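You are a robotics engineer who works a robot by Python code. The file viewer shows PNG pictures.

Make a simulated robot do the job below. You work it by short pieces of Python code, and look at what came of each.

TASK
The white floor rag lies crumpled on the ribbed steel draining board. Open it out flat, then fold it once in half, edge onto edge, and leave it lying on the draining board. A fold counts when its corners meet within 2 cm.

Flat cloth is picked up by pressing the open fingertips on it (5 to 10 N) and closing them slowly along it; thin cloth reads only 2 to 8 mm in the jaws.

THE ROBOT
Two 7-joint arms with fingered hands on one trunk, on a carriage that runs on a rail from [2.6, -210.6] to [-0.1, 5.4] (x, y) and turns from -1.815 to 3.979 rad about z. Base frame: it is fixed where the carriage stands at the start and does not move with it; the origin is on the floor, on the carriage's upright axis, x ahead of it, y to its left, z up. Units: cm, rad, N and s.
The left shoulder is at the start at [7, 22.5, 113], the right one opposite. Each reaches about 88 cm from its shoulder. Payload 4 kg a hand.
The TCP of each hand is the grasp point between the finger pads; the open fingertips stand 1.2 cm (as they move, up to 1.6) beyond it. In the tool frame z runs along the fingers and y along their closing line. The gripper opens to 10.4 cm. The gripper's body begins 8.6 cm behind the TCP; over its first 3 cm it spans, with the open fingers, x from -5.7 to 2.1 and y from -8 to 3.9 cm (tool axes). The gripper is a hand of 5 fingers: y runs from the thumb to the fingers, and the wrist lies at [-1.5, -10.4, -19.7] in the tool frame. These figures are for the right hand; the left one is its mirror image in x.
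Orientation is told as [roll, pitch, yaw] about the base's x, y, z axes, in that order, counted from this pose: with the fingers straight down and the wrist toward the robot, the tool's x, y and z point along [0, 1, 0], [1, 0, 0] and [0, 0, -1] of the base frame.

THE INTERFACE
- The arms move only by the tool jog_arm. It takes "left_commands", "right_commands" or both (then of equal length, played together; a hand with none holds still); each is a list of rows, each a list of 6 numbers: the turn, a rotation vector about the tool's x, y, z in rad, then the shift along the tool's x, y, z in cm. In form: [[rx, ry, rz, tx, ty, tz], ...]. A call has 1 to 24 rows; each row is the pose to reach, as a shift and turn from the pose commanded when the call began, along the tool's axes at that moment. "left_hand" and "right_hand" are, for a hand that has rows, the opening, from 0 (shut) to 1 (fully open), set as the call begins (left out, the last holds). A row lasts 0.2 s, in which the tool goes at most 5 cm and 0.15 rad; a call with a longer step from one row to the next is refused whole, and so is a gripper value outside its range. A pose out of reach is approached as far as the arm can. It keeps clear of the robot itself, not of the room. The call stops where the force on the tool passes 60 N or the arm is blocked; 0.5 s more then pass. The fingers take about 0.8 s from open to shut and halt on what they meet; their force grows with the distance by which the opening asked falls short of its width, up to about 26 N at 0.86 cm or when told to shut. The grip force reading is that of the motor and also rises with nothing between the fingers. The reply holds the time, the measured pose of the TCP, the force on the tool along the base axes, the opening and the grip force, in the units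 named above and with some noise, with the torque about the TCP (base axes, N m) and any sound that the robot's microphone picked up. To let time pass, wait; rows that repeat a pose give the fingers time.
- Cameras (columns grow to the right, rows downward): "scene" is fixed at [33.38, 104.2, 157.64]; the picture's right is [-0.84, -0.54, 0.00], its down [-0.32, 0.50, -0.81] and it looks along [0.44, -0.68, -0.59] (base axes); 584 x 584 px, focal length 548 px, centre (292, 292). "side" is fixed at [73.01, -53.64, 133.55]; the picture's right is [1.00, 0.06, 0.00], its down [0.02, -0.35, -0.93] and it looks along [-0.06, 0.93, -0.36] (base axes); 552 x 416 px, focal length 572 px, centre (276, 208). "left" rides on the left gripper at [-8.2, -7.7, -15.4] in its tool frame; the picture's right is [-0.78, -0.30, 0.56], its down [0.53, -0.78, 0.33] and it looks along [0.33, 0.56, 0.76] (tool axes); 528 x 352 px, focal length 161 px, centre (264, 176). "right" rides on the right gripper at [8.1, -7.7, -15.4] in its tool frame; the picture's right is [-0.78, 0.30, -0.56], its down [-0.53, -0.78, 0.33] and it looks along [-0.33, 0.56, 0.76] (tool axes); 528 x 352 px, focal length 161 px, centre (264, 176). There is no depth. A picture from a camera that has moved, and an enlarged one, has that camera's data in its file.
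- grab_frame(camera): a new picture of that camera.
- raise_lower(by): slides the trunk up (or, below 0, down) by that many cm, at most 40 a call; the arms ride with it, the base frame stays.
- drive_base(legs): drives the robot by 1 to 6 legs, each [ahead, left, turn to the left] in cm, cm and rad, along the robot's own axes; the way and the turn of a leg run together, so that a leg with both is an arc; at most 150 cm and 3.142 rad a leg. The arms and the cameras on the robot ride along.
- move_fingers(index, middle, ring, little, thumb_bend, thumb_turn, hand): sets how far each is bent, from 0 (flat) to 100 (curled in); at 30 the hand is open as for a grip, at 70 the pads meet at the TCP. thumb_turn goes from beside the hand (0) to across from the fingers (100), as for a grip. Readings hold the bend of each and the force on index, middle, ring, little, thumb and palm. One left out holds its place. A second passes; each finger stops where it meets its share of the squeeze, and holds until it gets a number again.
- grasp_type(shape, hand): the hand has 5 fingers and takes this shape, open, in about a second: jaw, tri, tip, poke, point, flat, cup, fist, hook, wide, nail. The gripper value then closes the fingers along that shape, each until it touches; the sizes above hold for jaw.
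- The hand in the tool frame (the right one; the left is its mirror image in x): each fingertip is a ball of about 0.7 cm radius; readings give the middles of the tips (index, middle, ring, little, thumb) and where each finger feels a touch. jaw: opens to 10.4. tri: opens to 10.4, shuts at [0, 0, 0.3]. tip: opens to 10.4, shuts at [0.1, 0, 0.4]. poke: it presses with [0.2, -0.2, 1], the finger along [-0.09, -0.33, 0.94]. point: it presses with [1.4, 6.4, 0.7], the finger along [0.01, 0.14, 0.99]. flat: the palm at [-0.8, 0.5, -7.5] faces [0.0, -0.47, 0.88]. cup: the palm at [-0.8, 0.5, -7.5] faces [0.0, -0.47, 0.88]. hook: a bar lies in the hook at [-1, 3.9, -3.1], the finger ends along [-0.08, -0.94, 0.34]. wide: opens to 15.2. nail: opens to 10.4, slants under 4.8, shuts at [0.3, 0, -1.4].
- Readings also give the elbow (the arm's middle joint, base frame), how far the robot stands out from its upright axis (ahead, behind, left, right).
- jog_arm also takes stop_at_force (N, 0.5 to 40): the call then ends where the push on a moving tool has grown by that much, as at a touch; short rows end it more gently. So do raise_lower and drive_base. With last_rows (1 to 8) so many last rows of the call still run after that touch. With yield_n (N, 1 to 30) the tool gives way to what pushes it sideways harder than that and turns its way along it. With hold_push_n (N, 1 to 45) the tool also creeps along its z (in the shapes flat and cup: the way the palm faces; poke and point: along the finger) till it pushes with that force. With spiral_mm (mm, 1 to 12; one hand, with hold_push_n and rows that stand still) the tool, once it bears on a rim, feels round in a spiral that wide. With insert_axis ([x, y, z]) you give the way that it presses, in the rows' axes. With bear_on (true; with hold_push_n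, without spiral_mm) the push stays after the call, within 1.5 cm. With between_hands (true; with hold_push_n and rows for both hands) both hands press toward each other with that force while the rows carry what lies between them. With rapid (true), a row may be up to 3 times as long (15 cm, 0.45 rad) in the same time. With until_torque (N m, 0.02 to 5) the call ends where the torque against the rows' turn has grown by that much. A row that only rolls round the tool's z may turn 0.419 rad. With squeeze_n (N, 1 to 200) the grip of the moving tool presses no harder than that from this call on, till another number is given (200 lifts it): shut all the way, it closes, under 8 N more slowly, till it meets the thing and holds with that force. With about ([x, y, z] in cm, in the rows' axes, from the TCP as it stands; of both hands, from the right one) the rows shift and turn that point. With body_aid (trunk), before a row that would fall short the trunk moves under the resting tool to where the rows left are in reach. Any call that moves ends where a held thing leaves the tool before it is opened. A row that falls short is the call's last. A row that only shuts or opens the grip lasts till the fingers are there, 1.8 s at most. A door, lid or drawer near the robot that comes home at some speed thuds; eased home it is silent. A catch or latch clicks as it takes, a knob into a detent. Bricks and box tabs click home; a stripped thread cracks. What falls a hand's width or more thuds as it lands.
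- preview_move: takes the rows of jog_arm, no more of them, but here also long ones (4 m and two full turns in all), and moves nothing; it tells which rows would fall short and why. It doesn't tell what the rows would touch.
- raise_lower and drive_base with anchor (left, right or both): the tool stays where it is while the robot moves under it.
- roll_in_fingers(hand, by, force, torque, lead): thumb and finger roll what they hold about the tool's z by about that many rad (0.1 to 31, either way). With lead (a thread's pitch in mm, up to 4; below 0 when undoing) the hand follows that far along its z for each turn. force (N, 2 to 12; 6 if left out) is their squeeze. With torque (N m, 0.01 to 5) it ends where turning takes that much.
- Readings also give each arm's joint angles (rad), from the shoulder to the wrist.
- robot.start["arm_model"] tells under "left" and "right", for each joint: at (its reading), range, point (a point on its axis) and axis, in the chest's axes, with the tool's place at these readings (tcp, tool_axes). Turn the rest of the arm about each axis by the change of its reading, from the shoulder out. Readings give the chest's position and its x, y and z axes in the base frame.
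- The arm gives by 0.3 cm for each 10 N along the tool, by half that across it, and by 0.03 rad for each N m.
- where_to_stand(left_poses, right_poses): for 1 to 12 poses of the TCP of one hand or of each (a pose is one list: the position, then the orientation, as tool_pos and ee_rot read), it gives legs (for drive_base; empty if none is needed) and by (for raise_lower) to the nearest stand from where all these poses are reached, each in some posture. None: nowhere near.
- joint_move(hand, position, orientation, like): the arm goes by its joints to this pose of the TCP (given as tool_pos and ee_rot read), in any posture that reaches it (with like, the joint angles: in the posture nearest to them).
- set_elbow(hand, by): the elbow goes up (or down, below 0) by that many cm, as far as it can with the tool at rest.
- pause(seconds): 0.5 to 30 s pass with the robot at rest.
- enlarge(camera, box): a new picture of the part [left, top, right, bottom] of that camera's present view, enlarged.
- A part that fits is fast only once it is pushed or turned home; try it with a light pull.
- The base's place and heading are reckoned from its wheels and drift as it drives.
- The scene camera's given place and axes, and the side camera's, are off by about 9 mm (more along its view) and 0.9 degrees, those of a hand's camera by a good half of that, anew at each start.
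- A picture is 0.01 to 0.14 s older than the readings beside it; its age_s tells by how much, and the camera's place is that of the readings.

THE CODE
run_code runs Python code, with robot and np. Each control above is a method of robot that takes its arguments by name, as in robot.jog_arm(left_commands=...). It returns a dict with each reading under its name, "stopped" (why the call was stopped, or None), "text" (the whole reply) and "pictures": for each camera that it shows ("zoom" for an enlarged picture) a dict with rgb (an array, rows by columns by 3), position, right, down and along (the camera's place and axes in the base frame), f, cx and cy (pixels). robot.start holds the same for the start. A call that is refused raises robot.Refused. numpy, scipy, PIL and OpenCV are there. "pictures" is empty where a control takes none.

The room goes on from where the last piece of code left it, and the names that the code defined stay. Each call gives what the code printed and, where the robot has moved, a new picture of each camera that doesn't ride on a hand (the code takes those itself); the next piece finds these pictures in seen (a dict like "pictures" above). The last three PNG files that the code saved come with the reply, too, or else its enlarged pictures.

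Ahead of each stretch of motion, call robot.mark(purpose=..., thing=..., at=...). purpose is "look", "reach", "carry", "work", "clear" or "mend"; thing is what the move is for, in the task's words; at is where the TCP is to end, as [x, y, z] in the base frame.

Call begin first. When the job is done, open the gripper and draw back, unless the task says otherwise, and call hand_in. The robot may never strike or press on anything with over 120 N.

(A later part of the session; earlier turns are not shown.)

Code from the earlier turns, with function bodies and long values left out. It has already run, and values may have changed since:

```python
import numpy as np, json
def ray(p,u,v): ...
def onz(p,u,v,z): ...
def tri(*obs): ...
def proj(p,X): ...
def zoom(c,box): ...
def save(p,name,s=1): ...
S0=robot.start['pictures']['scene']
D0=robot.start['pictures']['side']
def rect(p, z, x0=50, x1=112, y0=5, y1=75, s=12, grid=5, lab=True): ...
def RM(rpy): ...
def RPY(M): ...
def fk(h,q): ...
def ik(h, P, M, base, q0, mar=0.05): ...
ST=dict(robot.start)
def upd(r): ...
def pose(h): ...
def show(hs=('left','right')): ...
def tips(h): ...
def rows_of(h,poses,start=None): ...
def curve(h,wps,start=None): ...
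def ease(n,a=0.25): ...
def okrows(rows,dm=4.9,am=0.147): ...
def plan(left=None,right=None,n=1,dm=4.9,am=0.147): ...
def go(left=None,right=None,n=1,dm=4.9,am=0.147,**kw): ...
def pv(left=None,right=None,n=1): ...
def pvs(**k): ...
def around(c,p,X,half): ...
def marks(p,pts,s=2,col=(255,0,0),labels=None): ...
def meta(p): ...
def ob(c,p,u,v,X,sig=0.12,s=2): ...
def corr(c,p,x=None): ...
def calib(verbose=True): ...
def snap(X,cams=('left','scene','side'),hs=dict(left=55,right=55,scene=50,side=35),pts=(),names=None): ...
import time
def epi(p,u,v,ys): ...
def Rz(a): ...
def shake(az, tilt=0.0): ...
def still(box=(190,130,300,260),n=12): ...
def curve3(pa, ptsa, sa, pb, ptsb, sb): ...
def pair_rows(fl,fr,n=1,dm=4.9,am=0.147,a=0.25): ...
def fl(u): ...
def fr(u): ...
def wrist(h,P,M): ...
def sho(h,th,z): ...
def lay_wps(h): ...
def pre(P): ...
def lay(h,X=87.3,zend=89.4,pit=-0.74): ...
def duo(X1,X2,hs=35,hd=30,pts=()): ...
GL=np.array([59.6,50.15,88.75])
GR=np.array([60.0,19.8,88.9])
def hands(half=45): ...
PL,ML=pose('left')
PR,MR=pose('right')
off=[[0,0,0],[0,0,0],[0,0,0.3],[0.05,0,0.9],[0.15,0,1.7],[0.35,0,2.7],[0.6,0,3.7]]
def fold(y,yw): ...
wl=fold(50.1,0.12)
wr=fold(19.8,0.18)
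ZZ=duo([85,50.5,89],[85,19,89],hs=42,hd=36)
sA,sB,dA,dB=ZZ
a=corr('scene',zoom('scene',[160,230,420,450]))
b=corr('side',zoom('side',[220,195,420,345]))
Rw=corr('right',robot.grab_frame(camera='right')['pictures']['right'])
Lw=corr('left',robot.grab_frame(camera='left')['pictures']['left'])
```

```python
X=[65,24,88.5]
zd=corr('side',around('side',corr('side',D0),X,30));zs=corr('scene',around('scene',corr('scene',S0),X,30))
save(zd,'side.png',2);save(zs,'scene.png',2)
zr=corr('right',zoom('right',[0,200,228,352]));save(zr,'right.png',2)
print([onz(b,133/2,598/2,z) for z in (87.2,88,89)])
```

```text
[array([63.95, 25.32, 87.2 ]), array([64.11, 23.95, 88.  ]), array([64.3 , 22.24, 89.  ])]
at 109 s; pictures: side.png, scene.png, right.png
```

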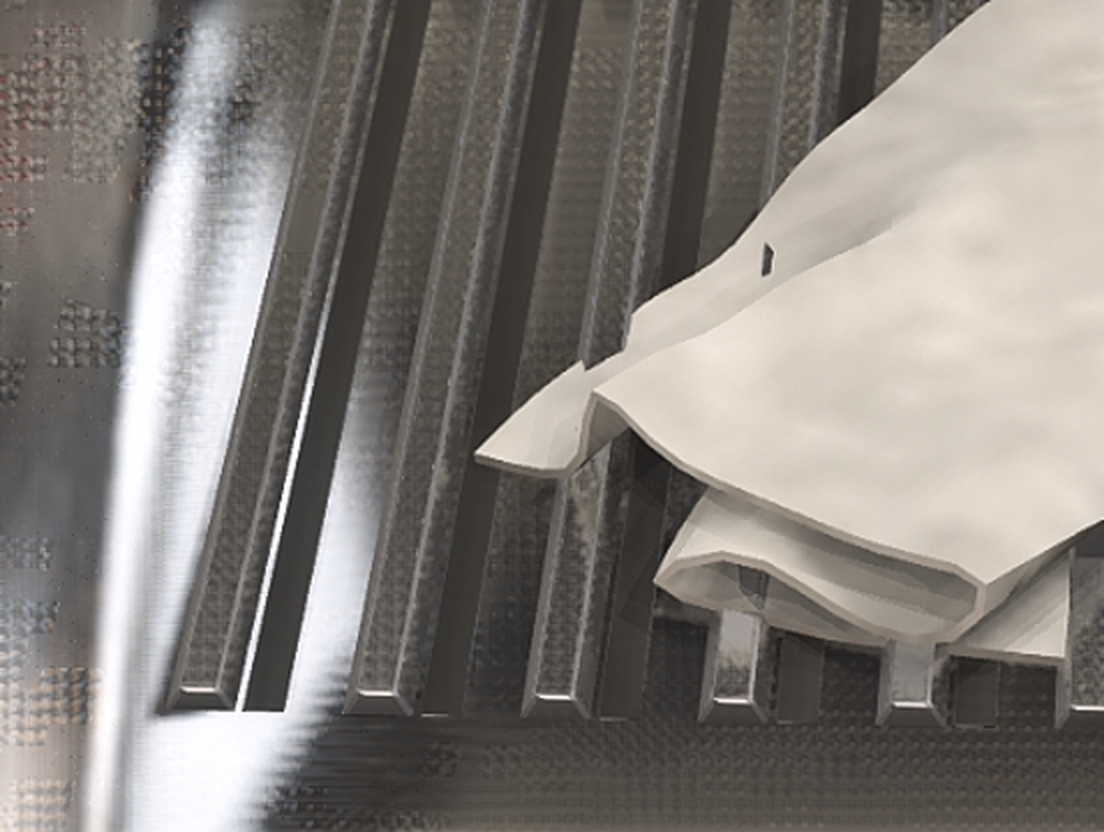

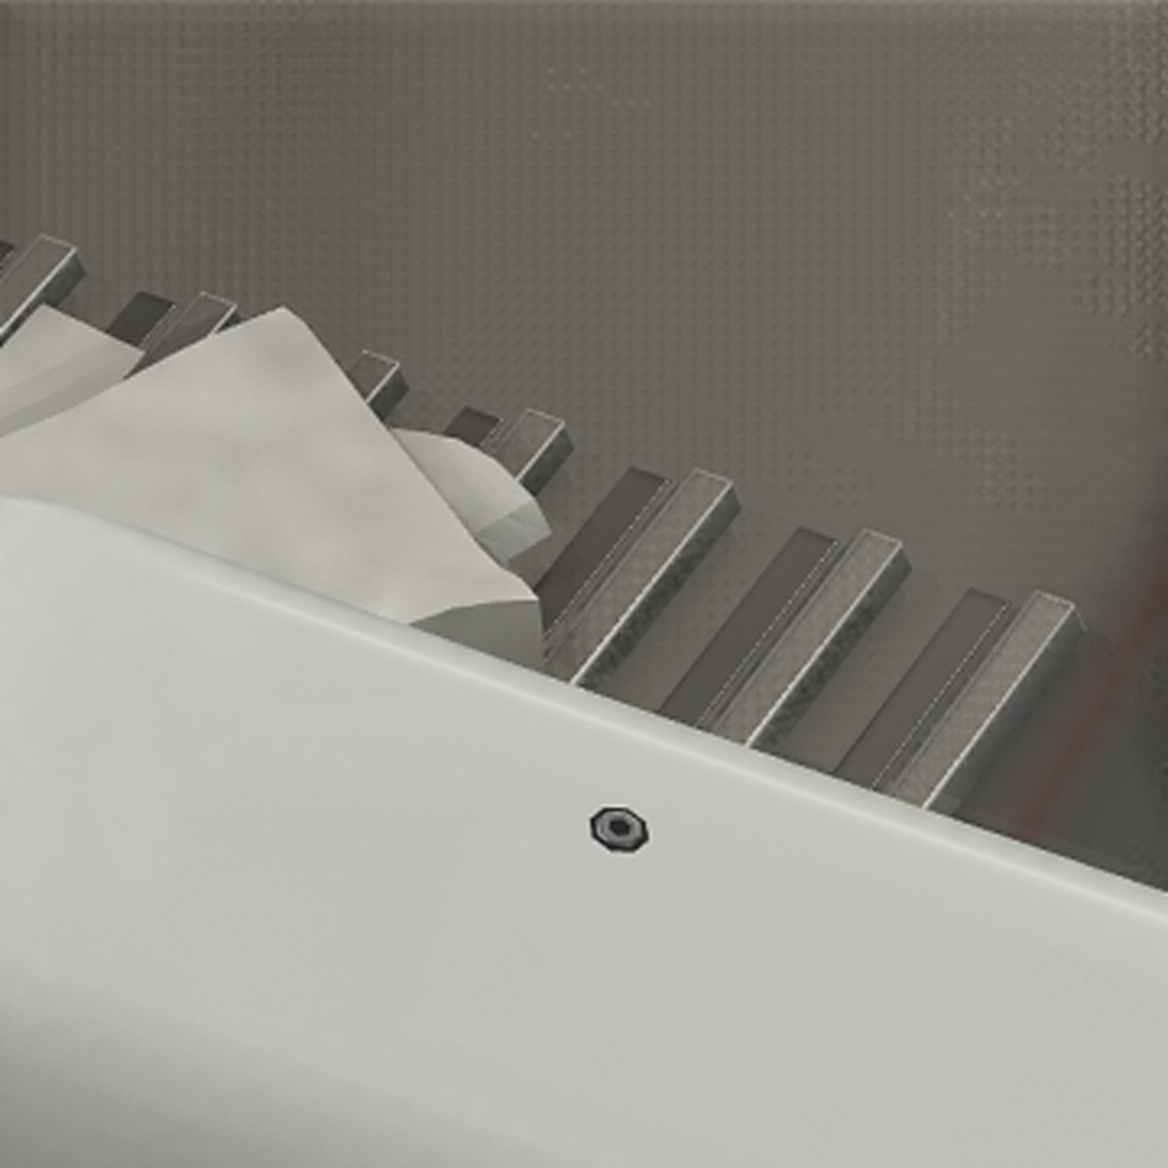

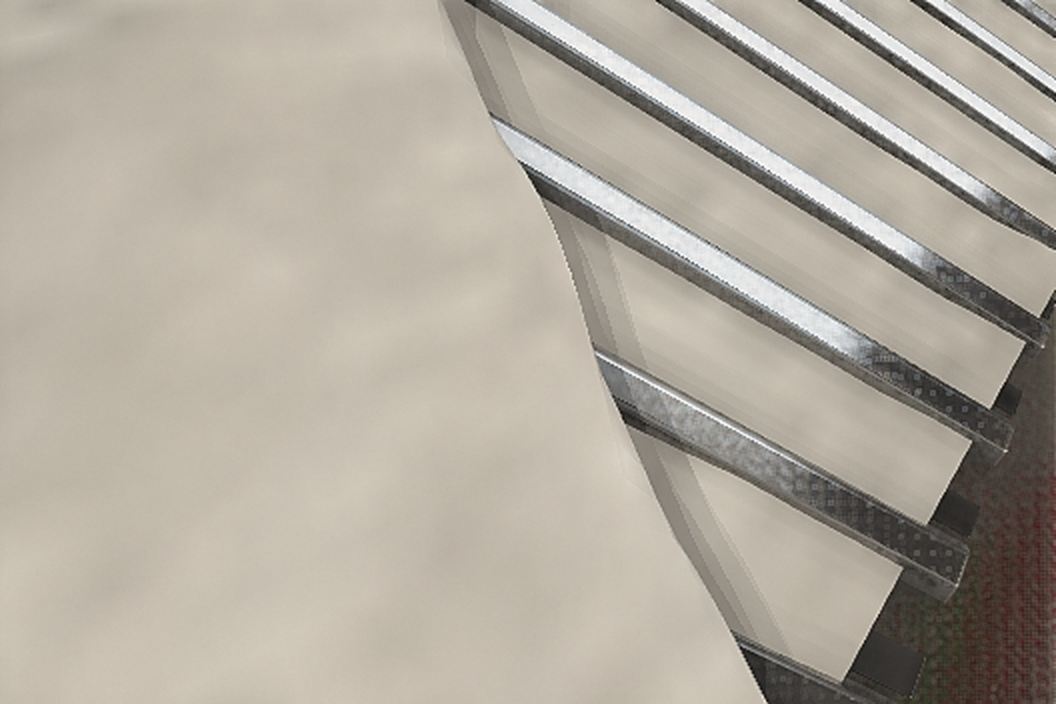

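```python
K,e=tri((zd,598/2,392/2),(zs,540/2,600/2));print('kink',K,e)
print('fold2',tri((zd,985/2,585/2),(zs,285/2,307/2)),'fold1',tri((zd,656/2,580/2),(zs,550/2,532/2)))
print('crest');curve3(zs,[(490,601),(450,610),(415,621)],2,zd,[(598,392),(700,338),(800,275),(900,220)],2)
print('near hem on plate',[onz(zd,u/2,v/2,87.3) for u,v in((476,458),(582,362),(635,312),(735,245),(810,150),(985,0))])
yw=-0.4
wr=[([76,21.5,94.5],[0,-0.3,0.0]),([65.3,25.0,92.5],[0,-0.02,yw])]
print(pvs(right=wr+[([65.3,25,88.3],None)],n=12))
```

```text
kink [65.38 24.44 88.57] [0.04, 0.04]
fold2 (array([69.84, 21.14, 88.25]), [0.02, 0.02]) fold1 (array([66.22, 22.21, 87.54]), [0.02, 0.02])
crest
   (490, 601) [65.73 24.77 88.61] [0.0, 0.0]
   (450, 610) [66.   25.11 88.61] [0.0, 0.0]
   (415, 621) [66.24 25.43 88.59] [0.0, 0.0]
near hem on plate [array([63.96, 25.13, 87.3 ]), array([64.96, 27.36, 87.3 ]), array([65.46, 28.55, 87.3 ]), array([66.51, 30.22, 87.3 ]), array([67.24, 32.64, 87.3 ]), array([69.18, 36.75, 87.3 ])]
(12, 'every row is in reach')
at 111 s; pictures: scene, side
```

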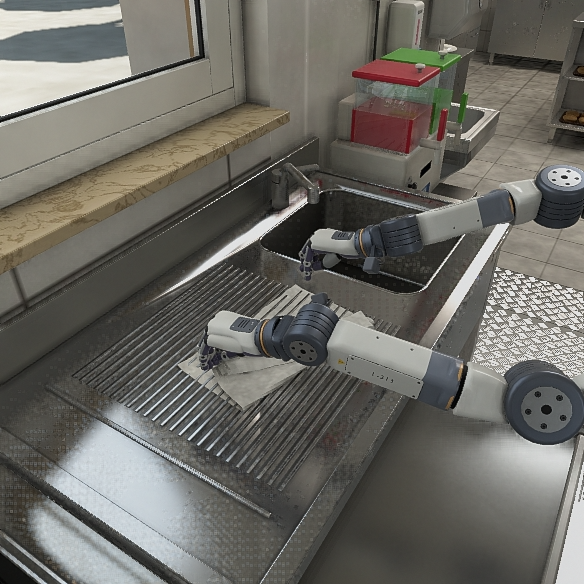

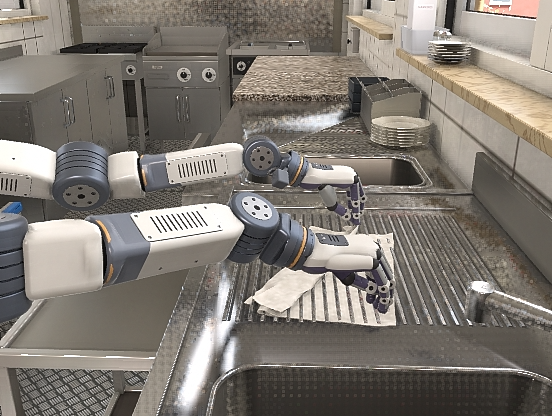

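```python
yw=-0.45;yt=np.array([np.cos(yw),np.sin(yw),0]);Cc=np.array([65.25,25.15,88.45]);G=Cc-0.6*yt
wr=[([76,21.5,94.5],[0,-0.3,0.0]),(G+[0,0,2.6],[0,-0.02,yw])]
robot.mark(purpose='mend',thing='white floor rag',at=list(G))
r=go(right=wr,n=11,right_hand=0.24);show(['right'])
TR=tips('right');print(TR)
low=TR-[0,0,pose('right')[0][2]-88.45]
p=corr('right',robot.grab_frame(camera='right')['pictures']['right']);zr=corr('right',around('right',p,Cc,42))
zd=corr('side',around('side',corr('side',D0),[65,24,89.5],32))
save(marks(zr,low),'right.png');save(marks(zd,low),'side.png');save(rect(zr,88,58,74,18,34,s=50,grid=1),'a.png')
```

```text
t 114.0 stopped None base [0.04, 5.54, 0.139] chest [0.11, 5.39, 110.96]
right [64.69, 25.36, 91.02] [0.005, -0.017, -0.451] F [0.1, -0.2, -0.2] w 1.23 gf 0.1 ff [0.0, 0.0, 0.0, 0.1, 0.0, 0.0] q [1.592, -0.281, -1.632, 0.757, -2.169, 1.578, -1.504] el [40.16, -0.22, 111.57]
[[64.4  26.02 91.41]
 [65.1  23.91 90.9 ]
 [65.37 22.11 91.08]
 [64.77 20.56 92.22]
 [65.75 24.67 91.94]]
at 115 s; pictures: scene, side, right.png, side.png, a.png
```

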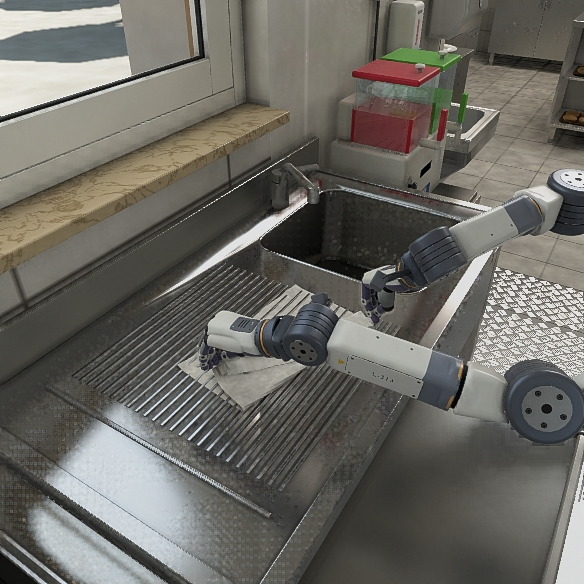

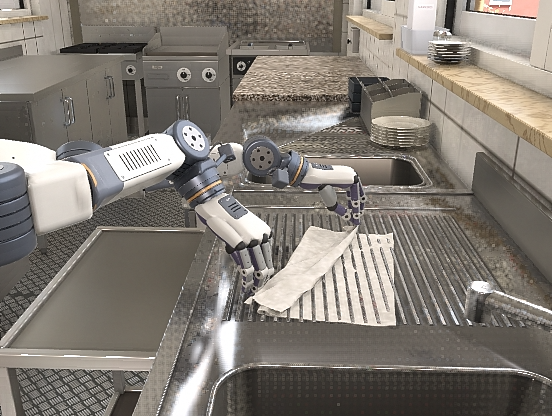

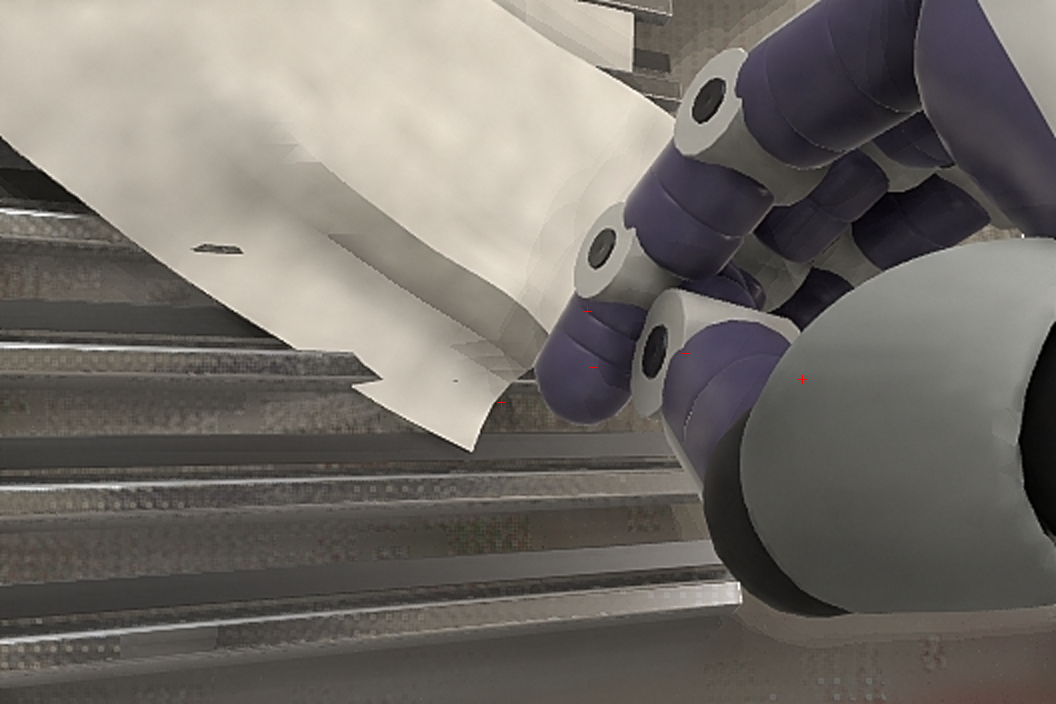

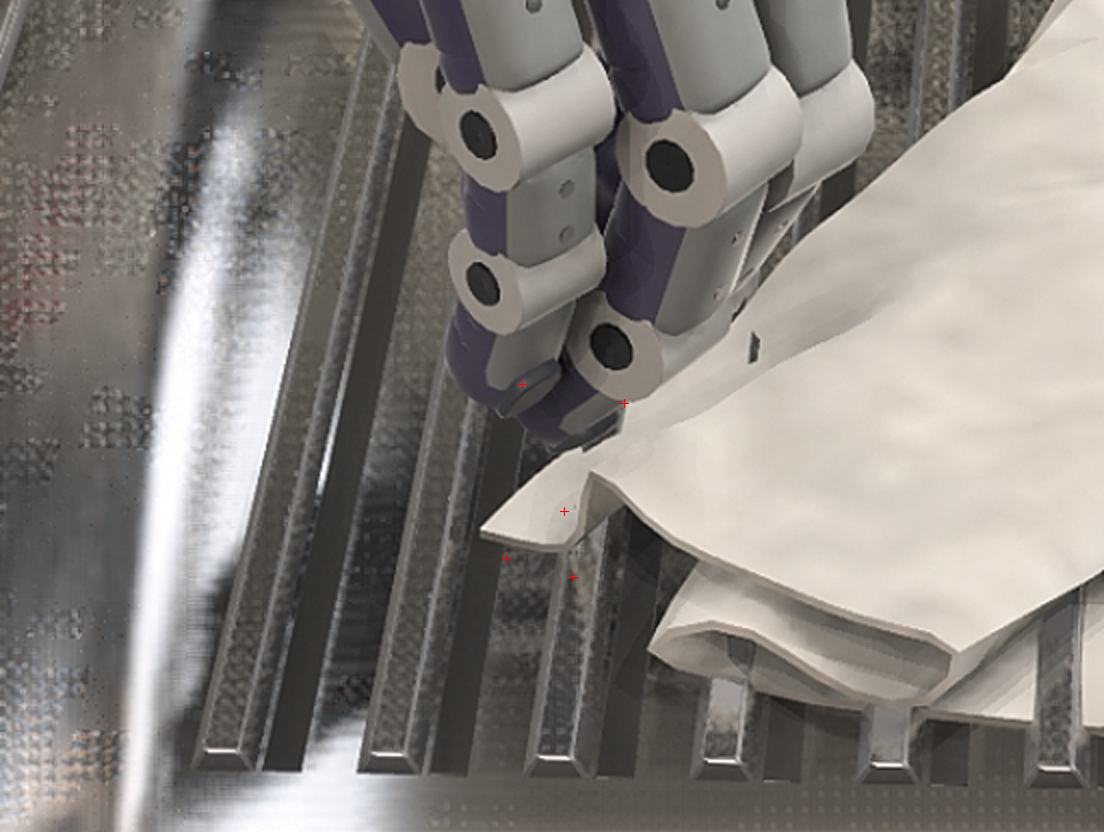

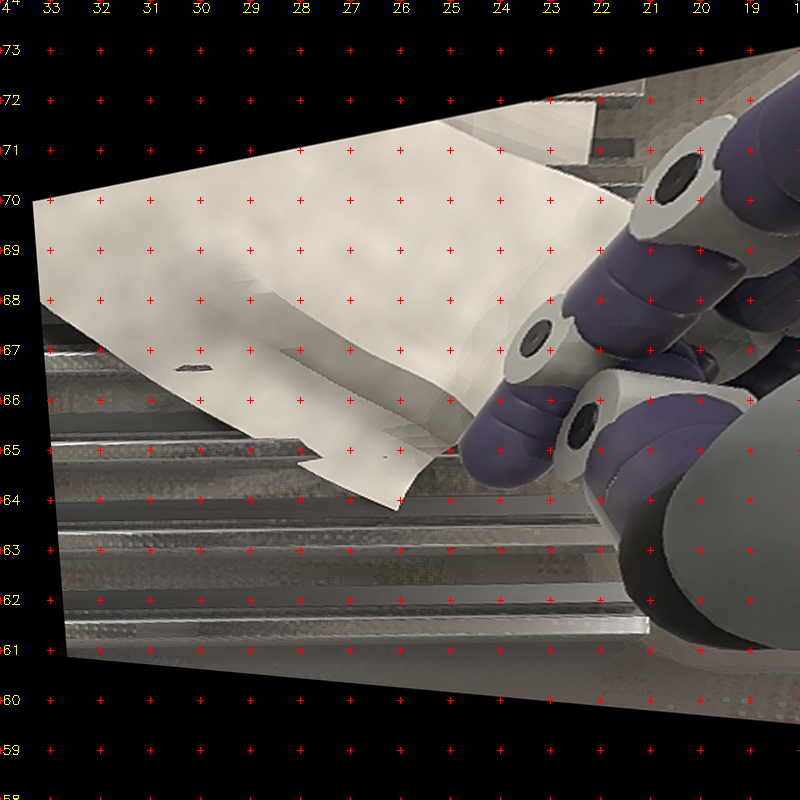

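```python
print(r['text'])
```

```text
t: 114.0
left_tool_pos: [83.41, 50.23, 91.65]
left_ee_rot: [-0.002, -0.484, 0.122]
left_contact_force: [0.2, 0.5, -0.4]
left_wrist_torque: [-0.01, 0.01, 0.01]
left_grip_width: 0.0
left_grasp_force: 26.5
left_shape: jaw
left_bend: [71.0, 73.0, 72.0, 72.0, 69.0, 100.0]
left_finger forces: [0.1, 0.0, 0.0, 0.1, 0.1, 0.0]
left_fingertips: [[-0.63, -0.22, 0.27], [1.19, -0.43, 0.2], [2.74, -0.07, -0.01], [4.33, 0.26, -1.19], [0.08, -0.39, -0.03]]
left_joint angles: [1.241, 0.305, -0.469, 0.511, 0.665, -0.571, -0.129]
left_elbow: [33.48, 42.44, 102.25]
right_tool_pos: [64.69, 25.36, 91.02]
right_ee_rot: [0.005, -0.017, -0.451]
right_contact_force: [0.1, -0.2, -0.2]
right_wrist_torque: [-0.01, -0.01, -0.01]
right_grip_width: 1.23
right_grasp_force: 0.1
right_shape: jaw
right_bend: [75.0, 70.0, 61.0, 61.0, 80.0, 100.0]
right_finger forces: [0.0, 0.0, 0.0, 0.1, 0.0, 0.0]
right_fingertips: [[0.47, -0.54, -0.4], [-1.13, 1.0, 0.13], [-2.63, 2.03, -0.04], [-4.28, 2.18, -1.18], [-0.15, 1.27, -0.9]]
right_joint angles: [1.592, -0.281, -1.632, 0.757, -2.169, 1.578, -1.504]
right_elbow: [40.16, -0.22, 111.57]
right joints allow a turn about the tool's z of: [0.0, -1.396]
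trunk travel left (down, up): [-60.1, 33.9]
robot x, y, heading: [0.04, 5.54, 0.139]
stands out: [91.1, 42.9, 39.5, 237.6]
chest position: [0.11, 5.39, 110.96]
chest axes: [[0.9902, 0.1399, 0.0], [-0.1399, 0.9902, -0.0001], [0.0, 0.0001, 1.0]]
at 115 s; pictures: none, as the robot has not moved
```

```python
robot.mark(purpose='mend',thing='white floor rag',at=list(pose('right')[0]))
r=upd(robot.jog_arm(right_commands=[[0]*6]*3,right_hand=0.7));show(['right']);print(ST['right_bend'],ST['right_fingertips'],ST['left_bend'],ST['left_fingertips'])
```

```text
t 116.3 stopped None base [0.04, 5.54, 0.139] chest [0.12, 5.39, 110.96]
right [64.68, 25.39, 91.03] [0.004, -0.016, -0.449] F [0.4, 0.5, 0.3] w 7.11 gf 0.2 ff [0.0, 0.0, 0.0, 0.0, 0.0, 0.0] q [1.592, -0.281, -1.632, 0.757, -2.169, 1.576, -1.504] el [40.16, -0.22, 111.57]
[42.0, 42.0, 42.0, 44.0, 44.0, 99.0] [[0.6, 4.39, 0.34], [-1.09, 4.35, 0.32], [-2.63, 4.46, -0.07], [-4.21, 4.31, -1.2], [-0.02, -4.45, 0.31]] [71.0, 73.0, 72.0, 72.0, 69.0, 100.0] [[-0.63, -0.22, 0.27], [1.19, -0.43, 0.2], [2.74, -0.07, -0.01], [4.33, 0.26, -1.19], [0.08, -0.39, -0.03]]
at 116 s; pictures: scene, side
```

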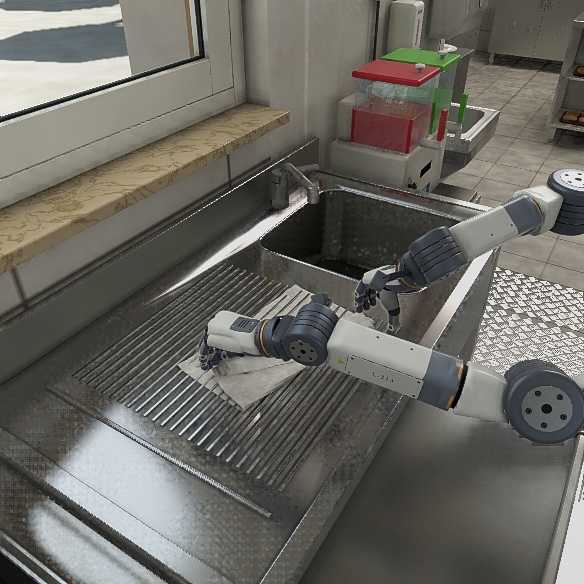

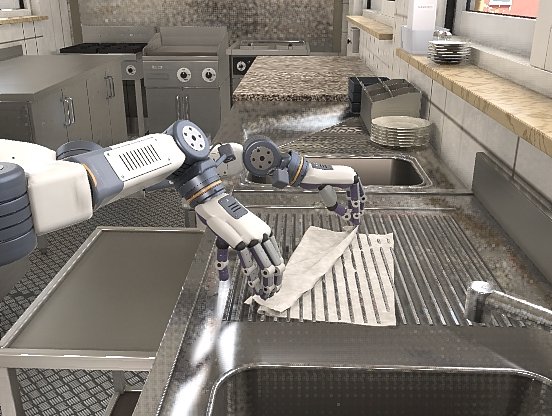

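```python
print('tip',tri((zr,473/2,451/2),(zd,481/2,531/2)))
G=np.array([64.95,25.65,88.42])
robot.mark(purpose='mend',thing='white floor rag',at=list(G))
r=go(right=[(G+[0,0,1.9],[0,-0.02,yw]),(G,None)],n=7,right_hand=0.24,stop_at_force=4);show(['right']);print(tips('right'))
p=corr('right',robot.grab_frame(camera='right')['pictures']['right']);zr=corr('right',around('right',p,Cc,42))
zd=corr('side',around('side',corr('side',D0),[65,24,89.5],32))
save(marks(zr,[]),'right.png');save(marks(zd,[]),'side.png')
```

```text
tip (array([63.93, 25.53, 87.1 ]), [0.01, 0.01])
t 118.1 stopped None base [0.04, 5.54, 0.139] chest [0.11, 5.39, 110.96]
right [65.06, 25.68, 88.47] [-0.002, -0.022, -0.449] F [-0.3, -0.2, -0.1] w 2.54 gf 0.0 ff [0.0, 0.1, 0.0, 0.0, 0.0, 0.0] q [1.55, -0.307, -1.662, 0.707, -2.187, 1.534, -1.503] el [39.77, 0.38, 110.1]
[[67.13 25.38 88.06]
 [66.31 23.92 88.07]
 [65.72 22.43 88.34]
 [65.16 20.85 89.8 ]
 [63.3  26.48 88.21]]
at 118 s; pictures: scene, side, right.png, side.png
```

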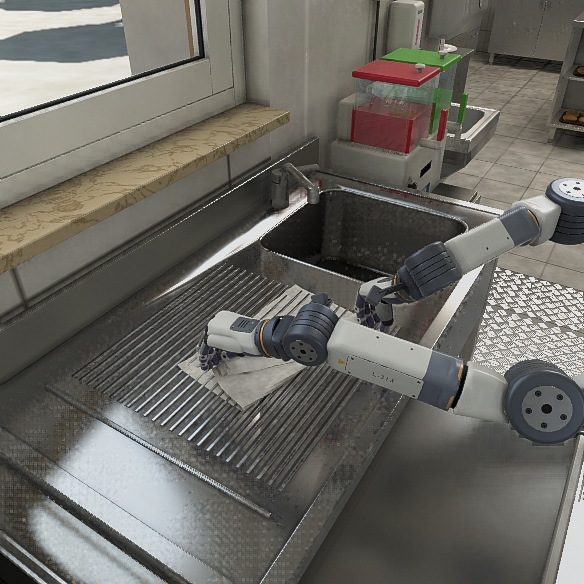

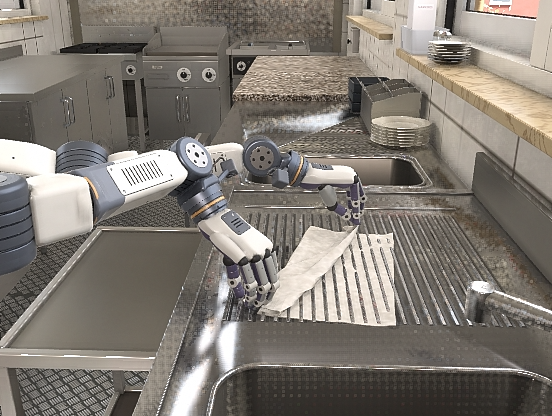

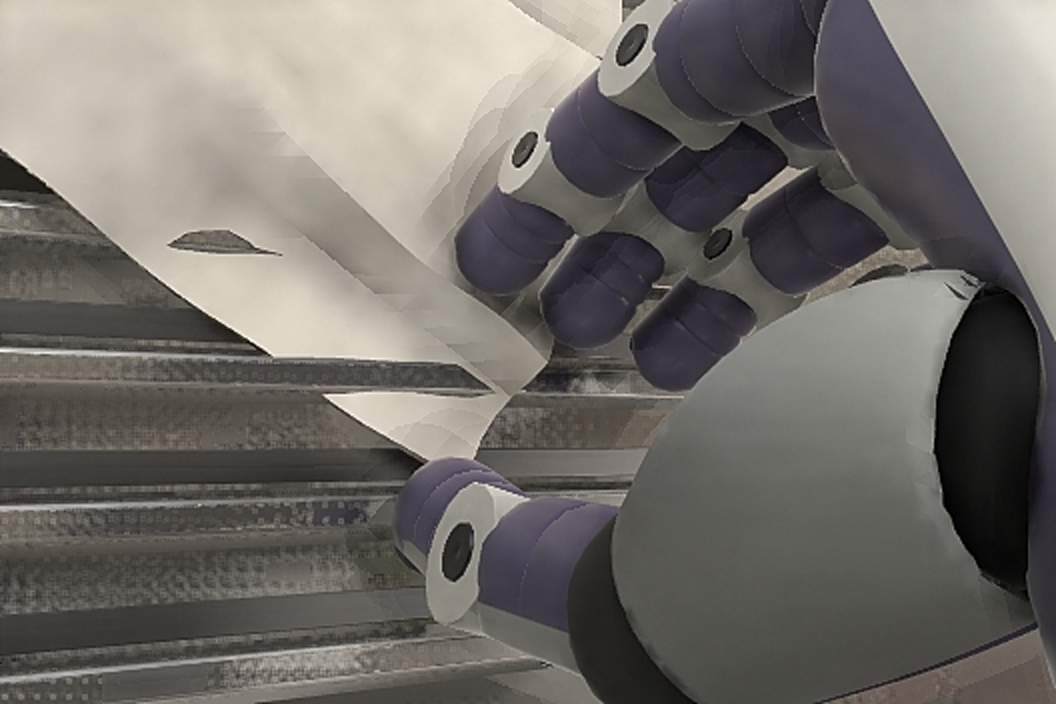

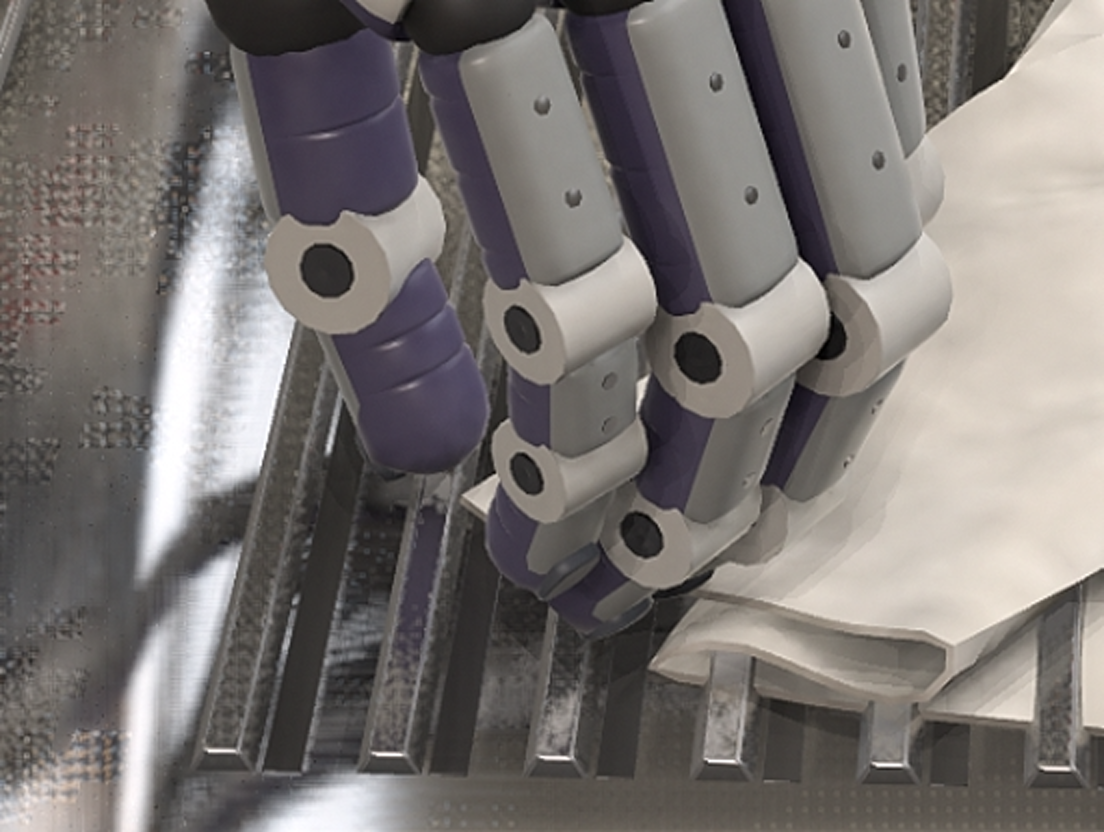

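```python
robot.mark(purpose='mend',thing='white floor rag',at=[65.6,25.4,88.3])
rows=[[0,0,0,0,0.15,0.1],[0,0,0,0,0.35,0.17],[0,0,0,0,0.55,0.17]]+[[0,0,0,0,0.6,0.17]]*3
r=upd(robot.jog_arm(right_commands=rows,right_hand=0,squeeze_n=7.9));show(['right']);print(ST['right_bend'],ST['right_fingertips'])
p=corr('right',robot.grab_frame(camera='right')['pictures']['right']);zr=corr('right',around('right',p,Cc,42))
zd=corr('side',around('side',corr('side',D0),[65,24,89.5],32))
save(marks(zr,[]),'right.png');save(marks(zd,[]),'side.png')
```

```text
t 119.7 stopped None base [0.04, 5.54, 0.139] chest [0.1, 5.39, 110.96]
right [65.54, 25.25, 88.28] [-0.002, -0.022, -0.449] F [0.2, 0.0, 1.6] w 0.0 gf 7.8 ff [0.0, 0.0, 0.0, 0.0, 0.1, 0.0] q [1.548, -0.309, -1.663, 0.686, -2.187, 1.522, -1.518] el [40.0, 0.68, 109.9]
[70.0, 71.0, 72.0, 72.0, 70.0, 100.0] [[0.67, 0.2, 0.42], [-1.14, 0.09, 0.35], [-2.8, 0.08, -0.07], [-4.23, 0.18, -1.22], [-0.04, -0.45, 0.41]]
at 120 s; pictures: scene, side, right.png, side.png
```

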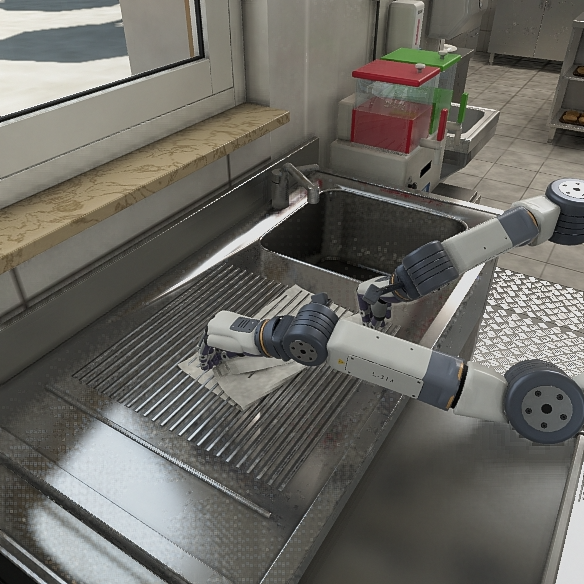

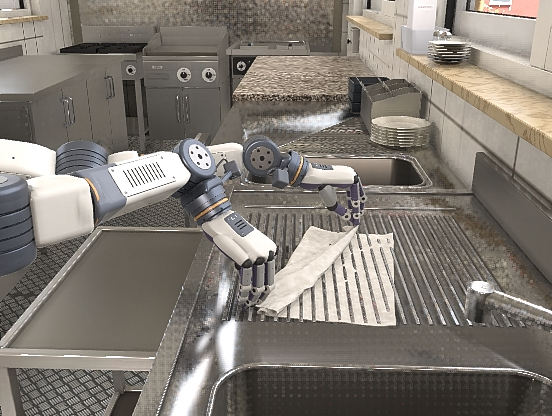

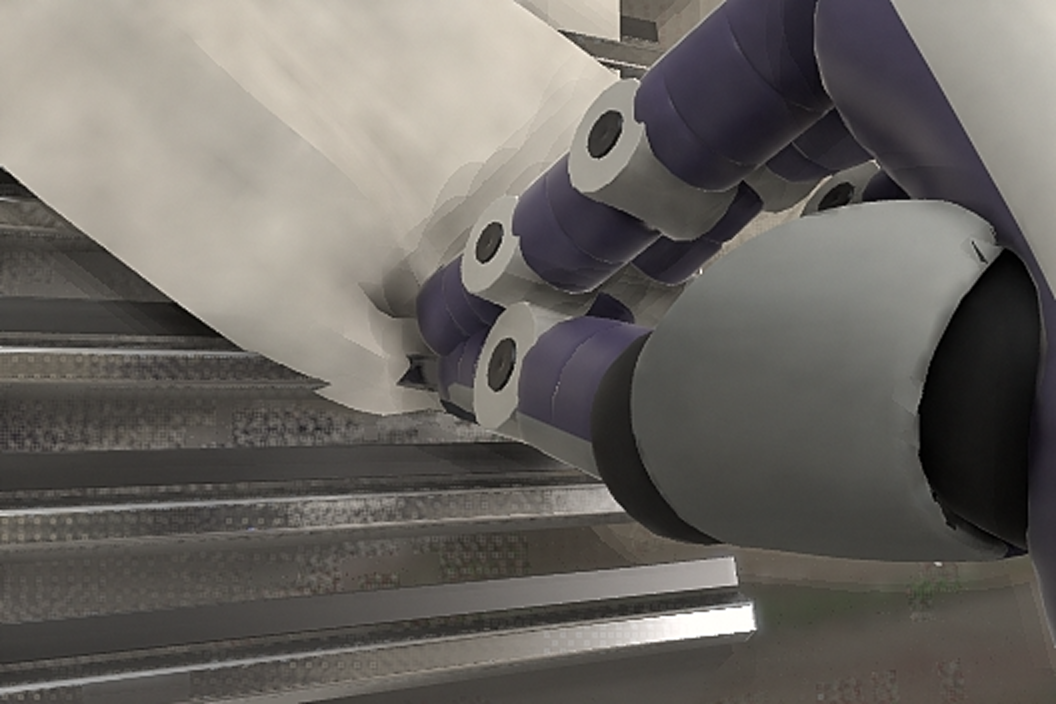

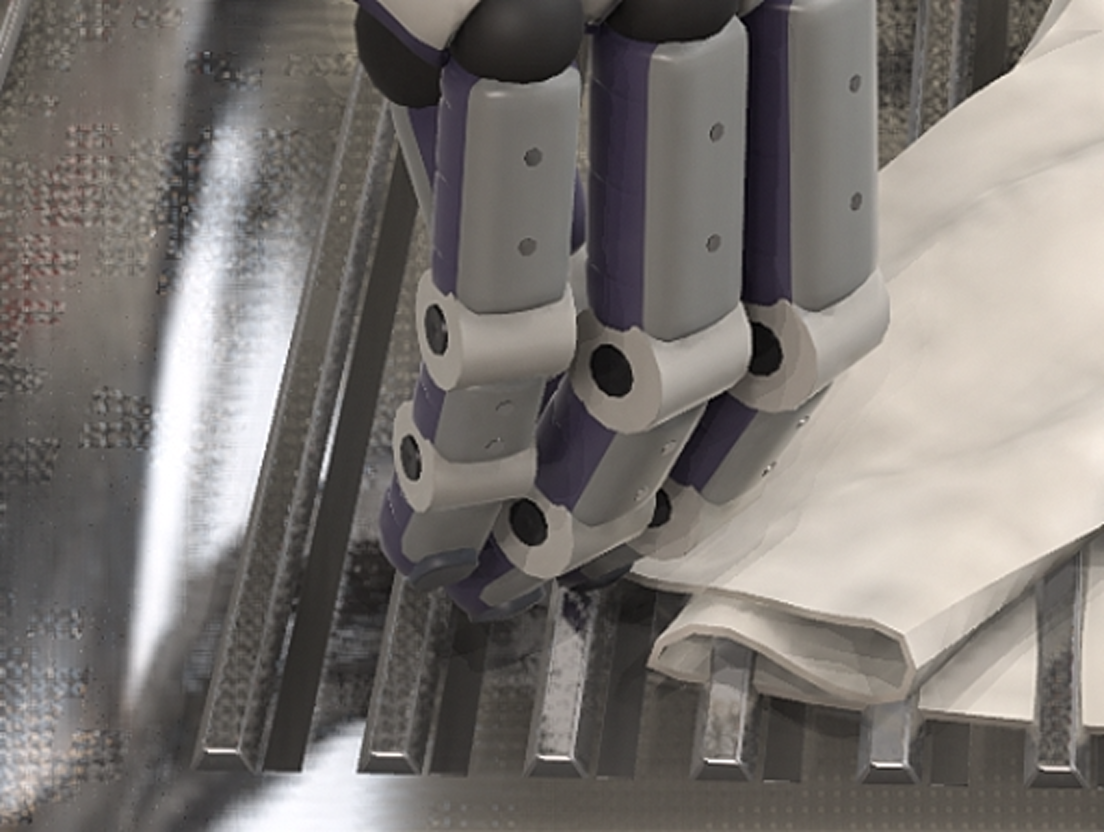

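```python
robot.mark(purpose='mend',thing='white floor rag',at=[68,25,93.5])
r=go(right=[([66.1,25.3,90.5],None),([68,25,93.5],[0,-0.08,-0.38])],n=7);show(['right']);print(ST['right_bend'],ST['right_fingertips'])
p=corr('right',robot.grab_frame(camera='right')['pictures']['right']);zr=corr('right',around('right',p,pose('right')[0]-[0,0,2],55))
zd=corr('side',around('side',corr('side',D0),[69,24,90.5],42))
save(marks(zr,[]),'right.png');save(marks(zd,[]),'side.png')
```

```text
t 121.9 stopped None base [0.04, 5.54, 0.139] chest [0.12, 5.38, 110.96]
right [68.04, 25.26, 93.52] [0.001, -0.077, -0.38] F [0.1, -0.1, 0.1] w 0.0 gf 8.1 ff [0.0, 0.0, 0.1, 0.0, 0.0, 0.0] q [1.63, -0.318, -1.655, 0.627, -2.176, 1.489, -1.644] el [39.55, 0.62, 112.59]
[70.0, 71.0, 71.0, 71.0, 70.0, 100.0] [[0.67, 0.14, 0.25], [-1.11, 0.33, 0.29], [-2.78, 0.46, 0.02], [-4.3, 0.64, -1.17], [-0.07, -0.46, 0.33]]
at 122 s; pictures: scene, side, right.png, side.png
```

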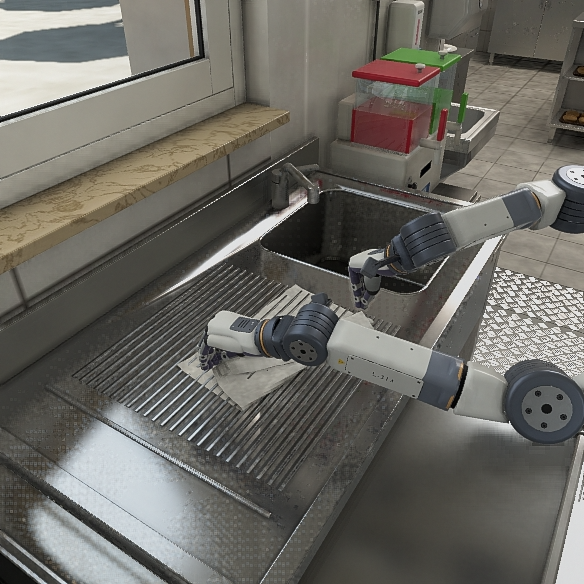

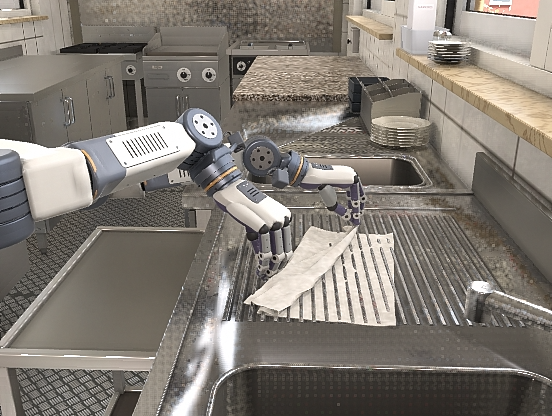

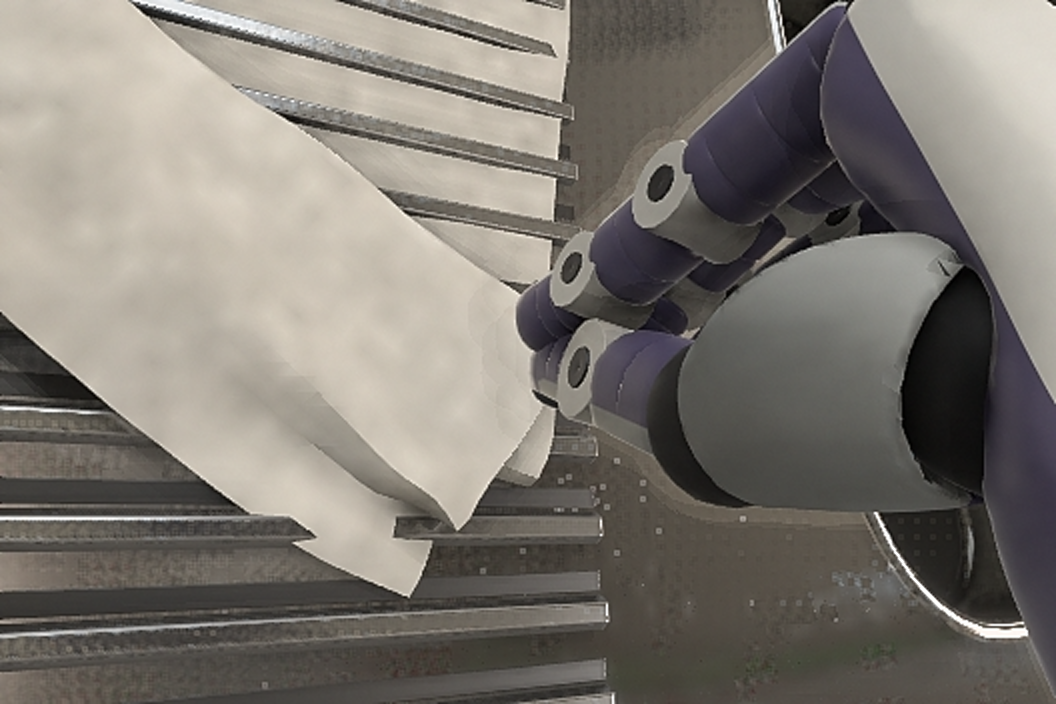

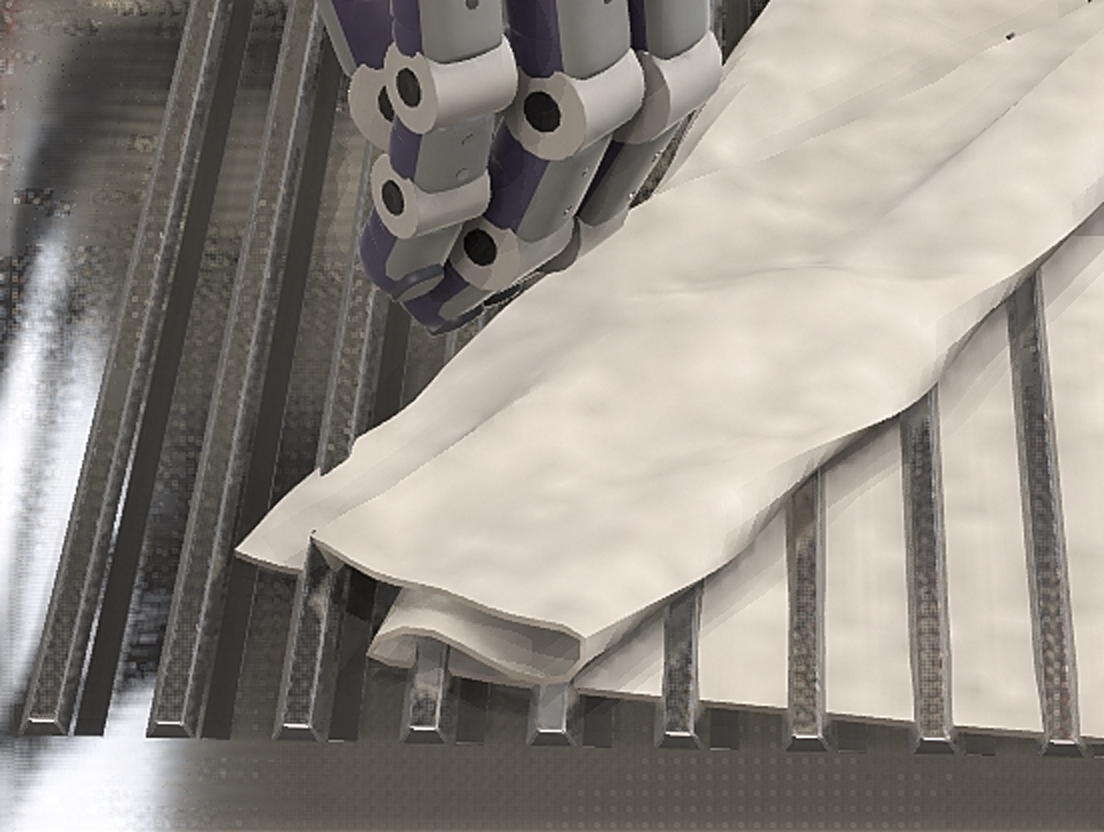

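```python
print('tip',tri((zr,411/2,597/2),(zd,236/2,551/2)),'kink',tri((zr,457/2,529/2),(zd,312/2,538/2)),'fold1',tri((zr,535/2,486/2),(zd,368/2,655/2)))
print('crest');curve3(zr,[(430,497),(390,468),(350,425),(310,385)],2,zd,[(312,538),(380,495),(450,447),(520,400),(600,340)],2)
print('side hem');curve3(zr,[(475,500),(500,470),(525,435),(540,410)],2,zd,[(312,538),(350,565),(400,583),(450,597),(500,613),(560,625),(585,637)],2)
zr2=corr('right',zoom('right',[130,110,330,260]))
save(np.hstack([rect(zr2,87.3,58,76,18,36,s=42,grid=1),rect(zr2,88.3,58,76,18,36,s=42,grid=1)]),'a.png')
zd2=corr('side',around('side',corr('side',D0),[66,24,88],18));save(zd2,'side.png',2)
```

```text
tip (array([63.88, 25.54, 87.13]), [0.03, 0.03]) kink (array([65.16, 24.82, 87.82]), [0.02, 0.02]) fold1 (array([66.21, 22.36, 87.24]), [0.0, 0.0])
crest
   (430, 497) [65.79 25.55 87.94] [0.01, 0.01]
   (390, 468) [66.36 26.49 87.9 ] [0.0, 0.0]
   (350, 425) [67.15 27.49 88.04] [0.01, 0.01]
   (310, 385) [67.89 28.46 88.14] [0.0, 0.0]
side hem
   (475, 500) [65.8  24.27 87.67] [0.0, 0.0]
   (500, 470) [66.44 23.68 87.79] [0.0, 0.0]
   (525, 435) [67.24 23.06 87.93] [0.0, 0.0]
   (540, 410) [67.82 22.65 88.  ] [0.0, 0.0]
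at 126 s; pictures: a.png, side.png
```

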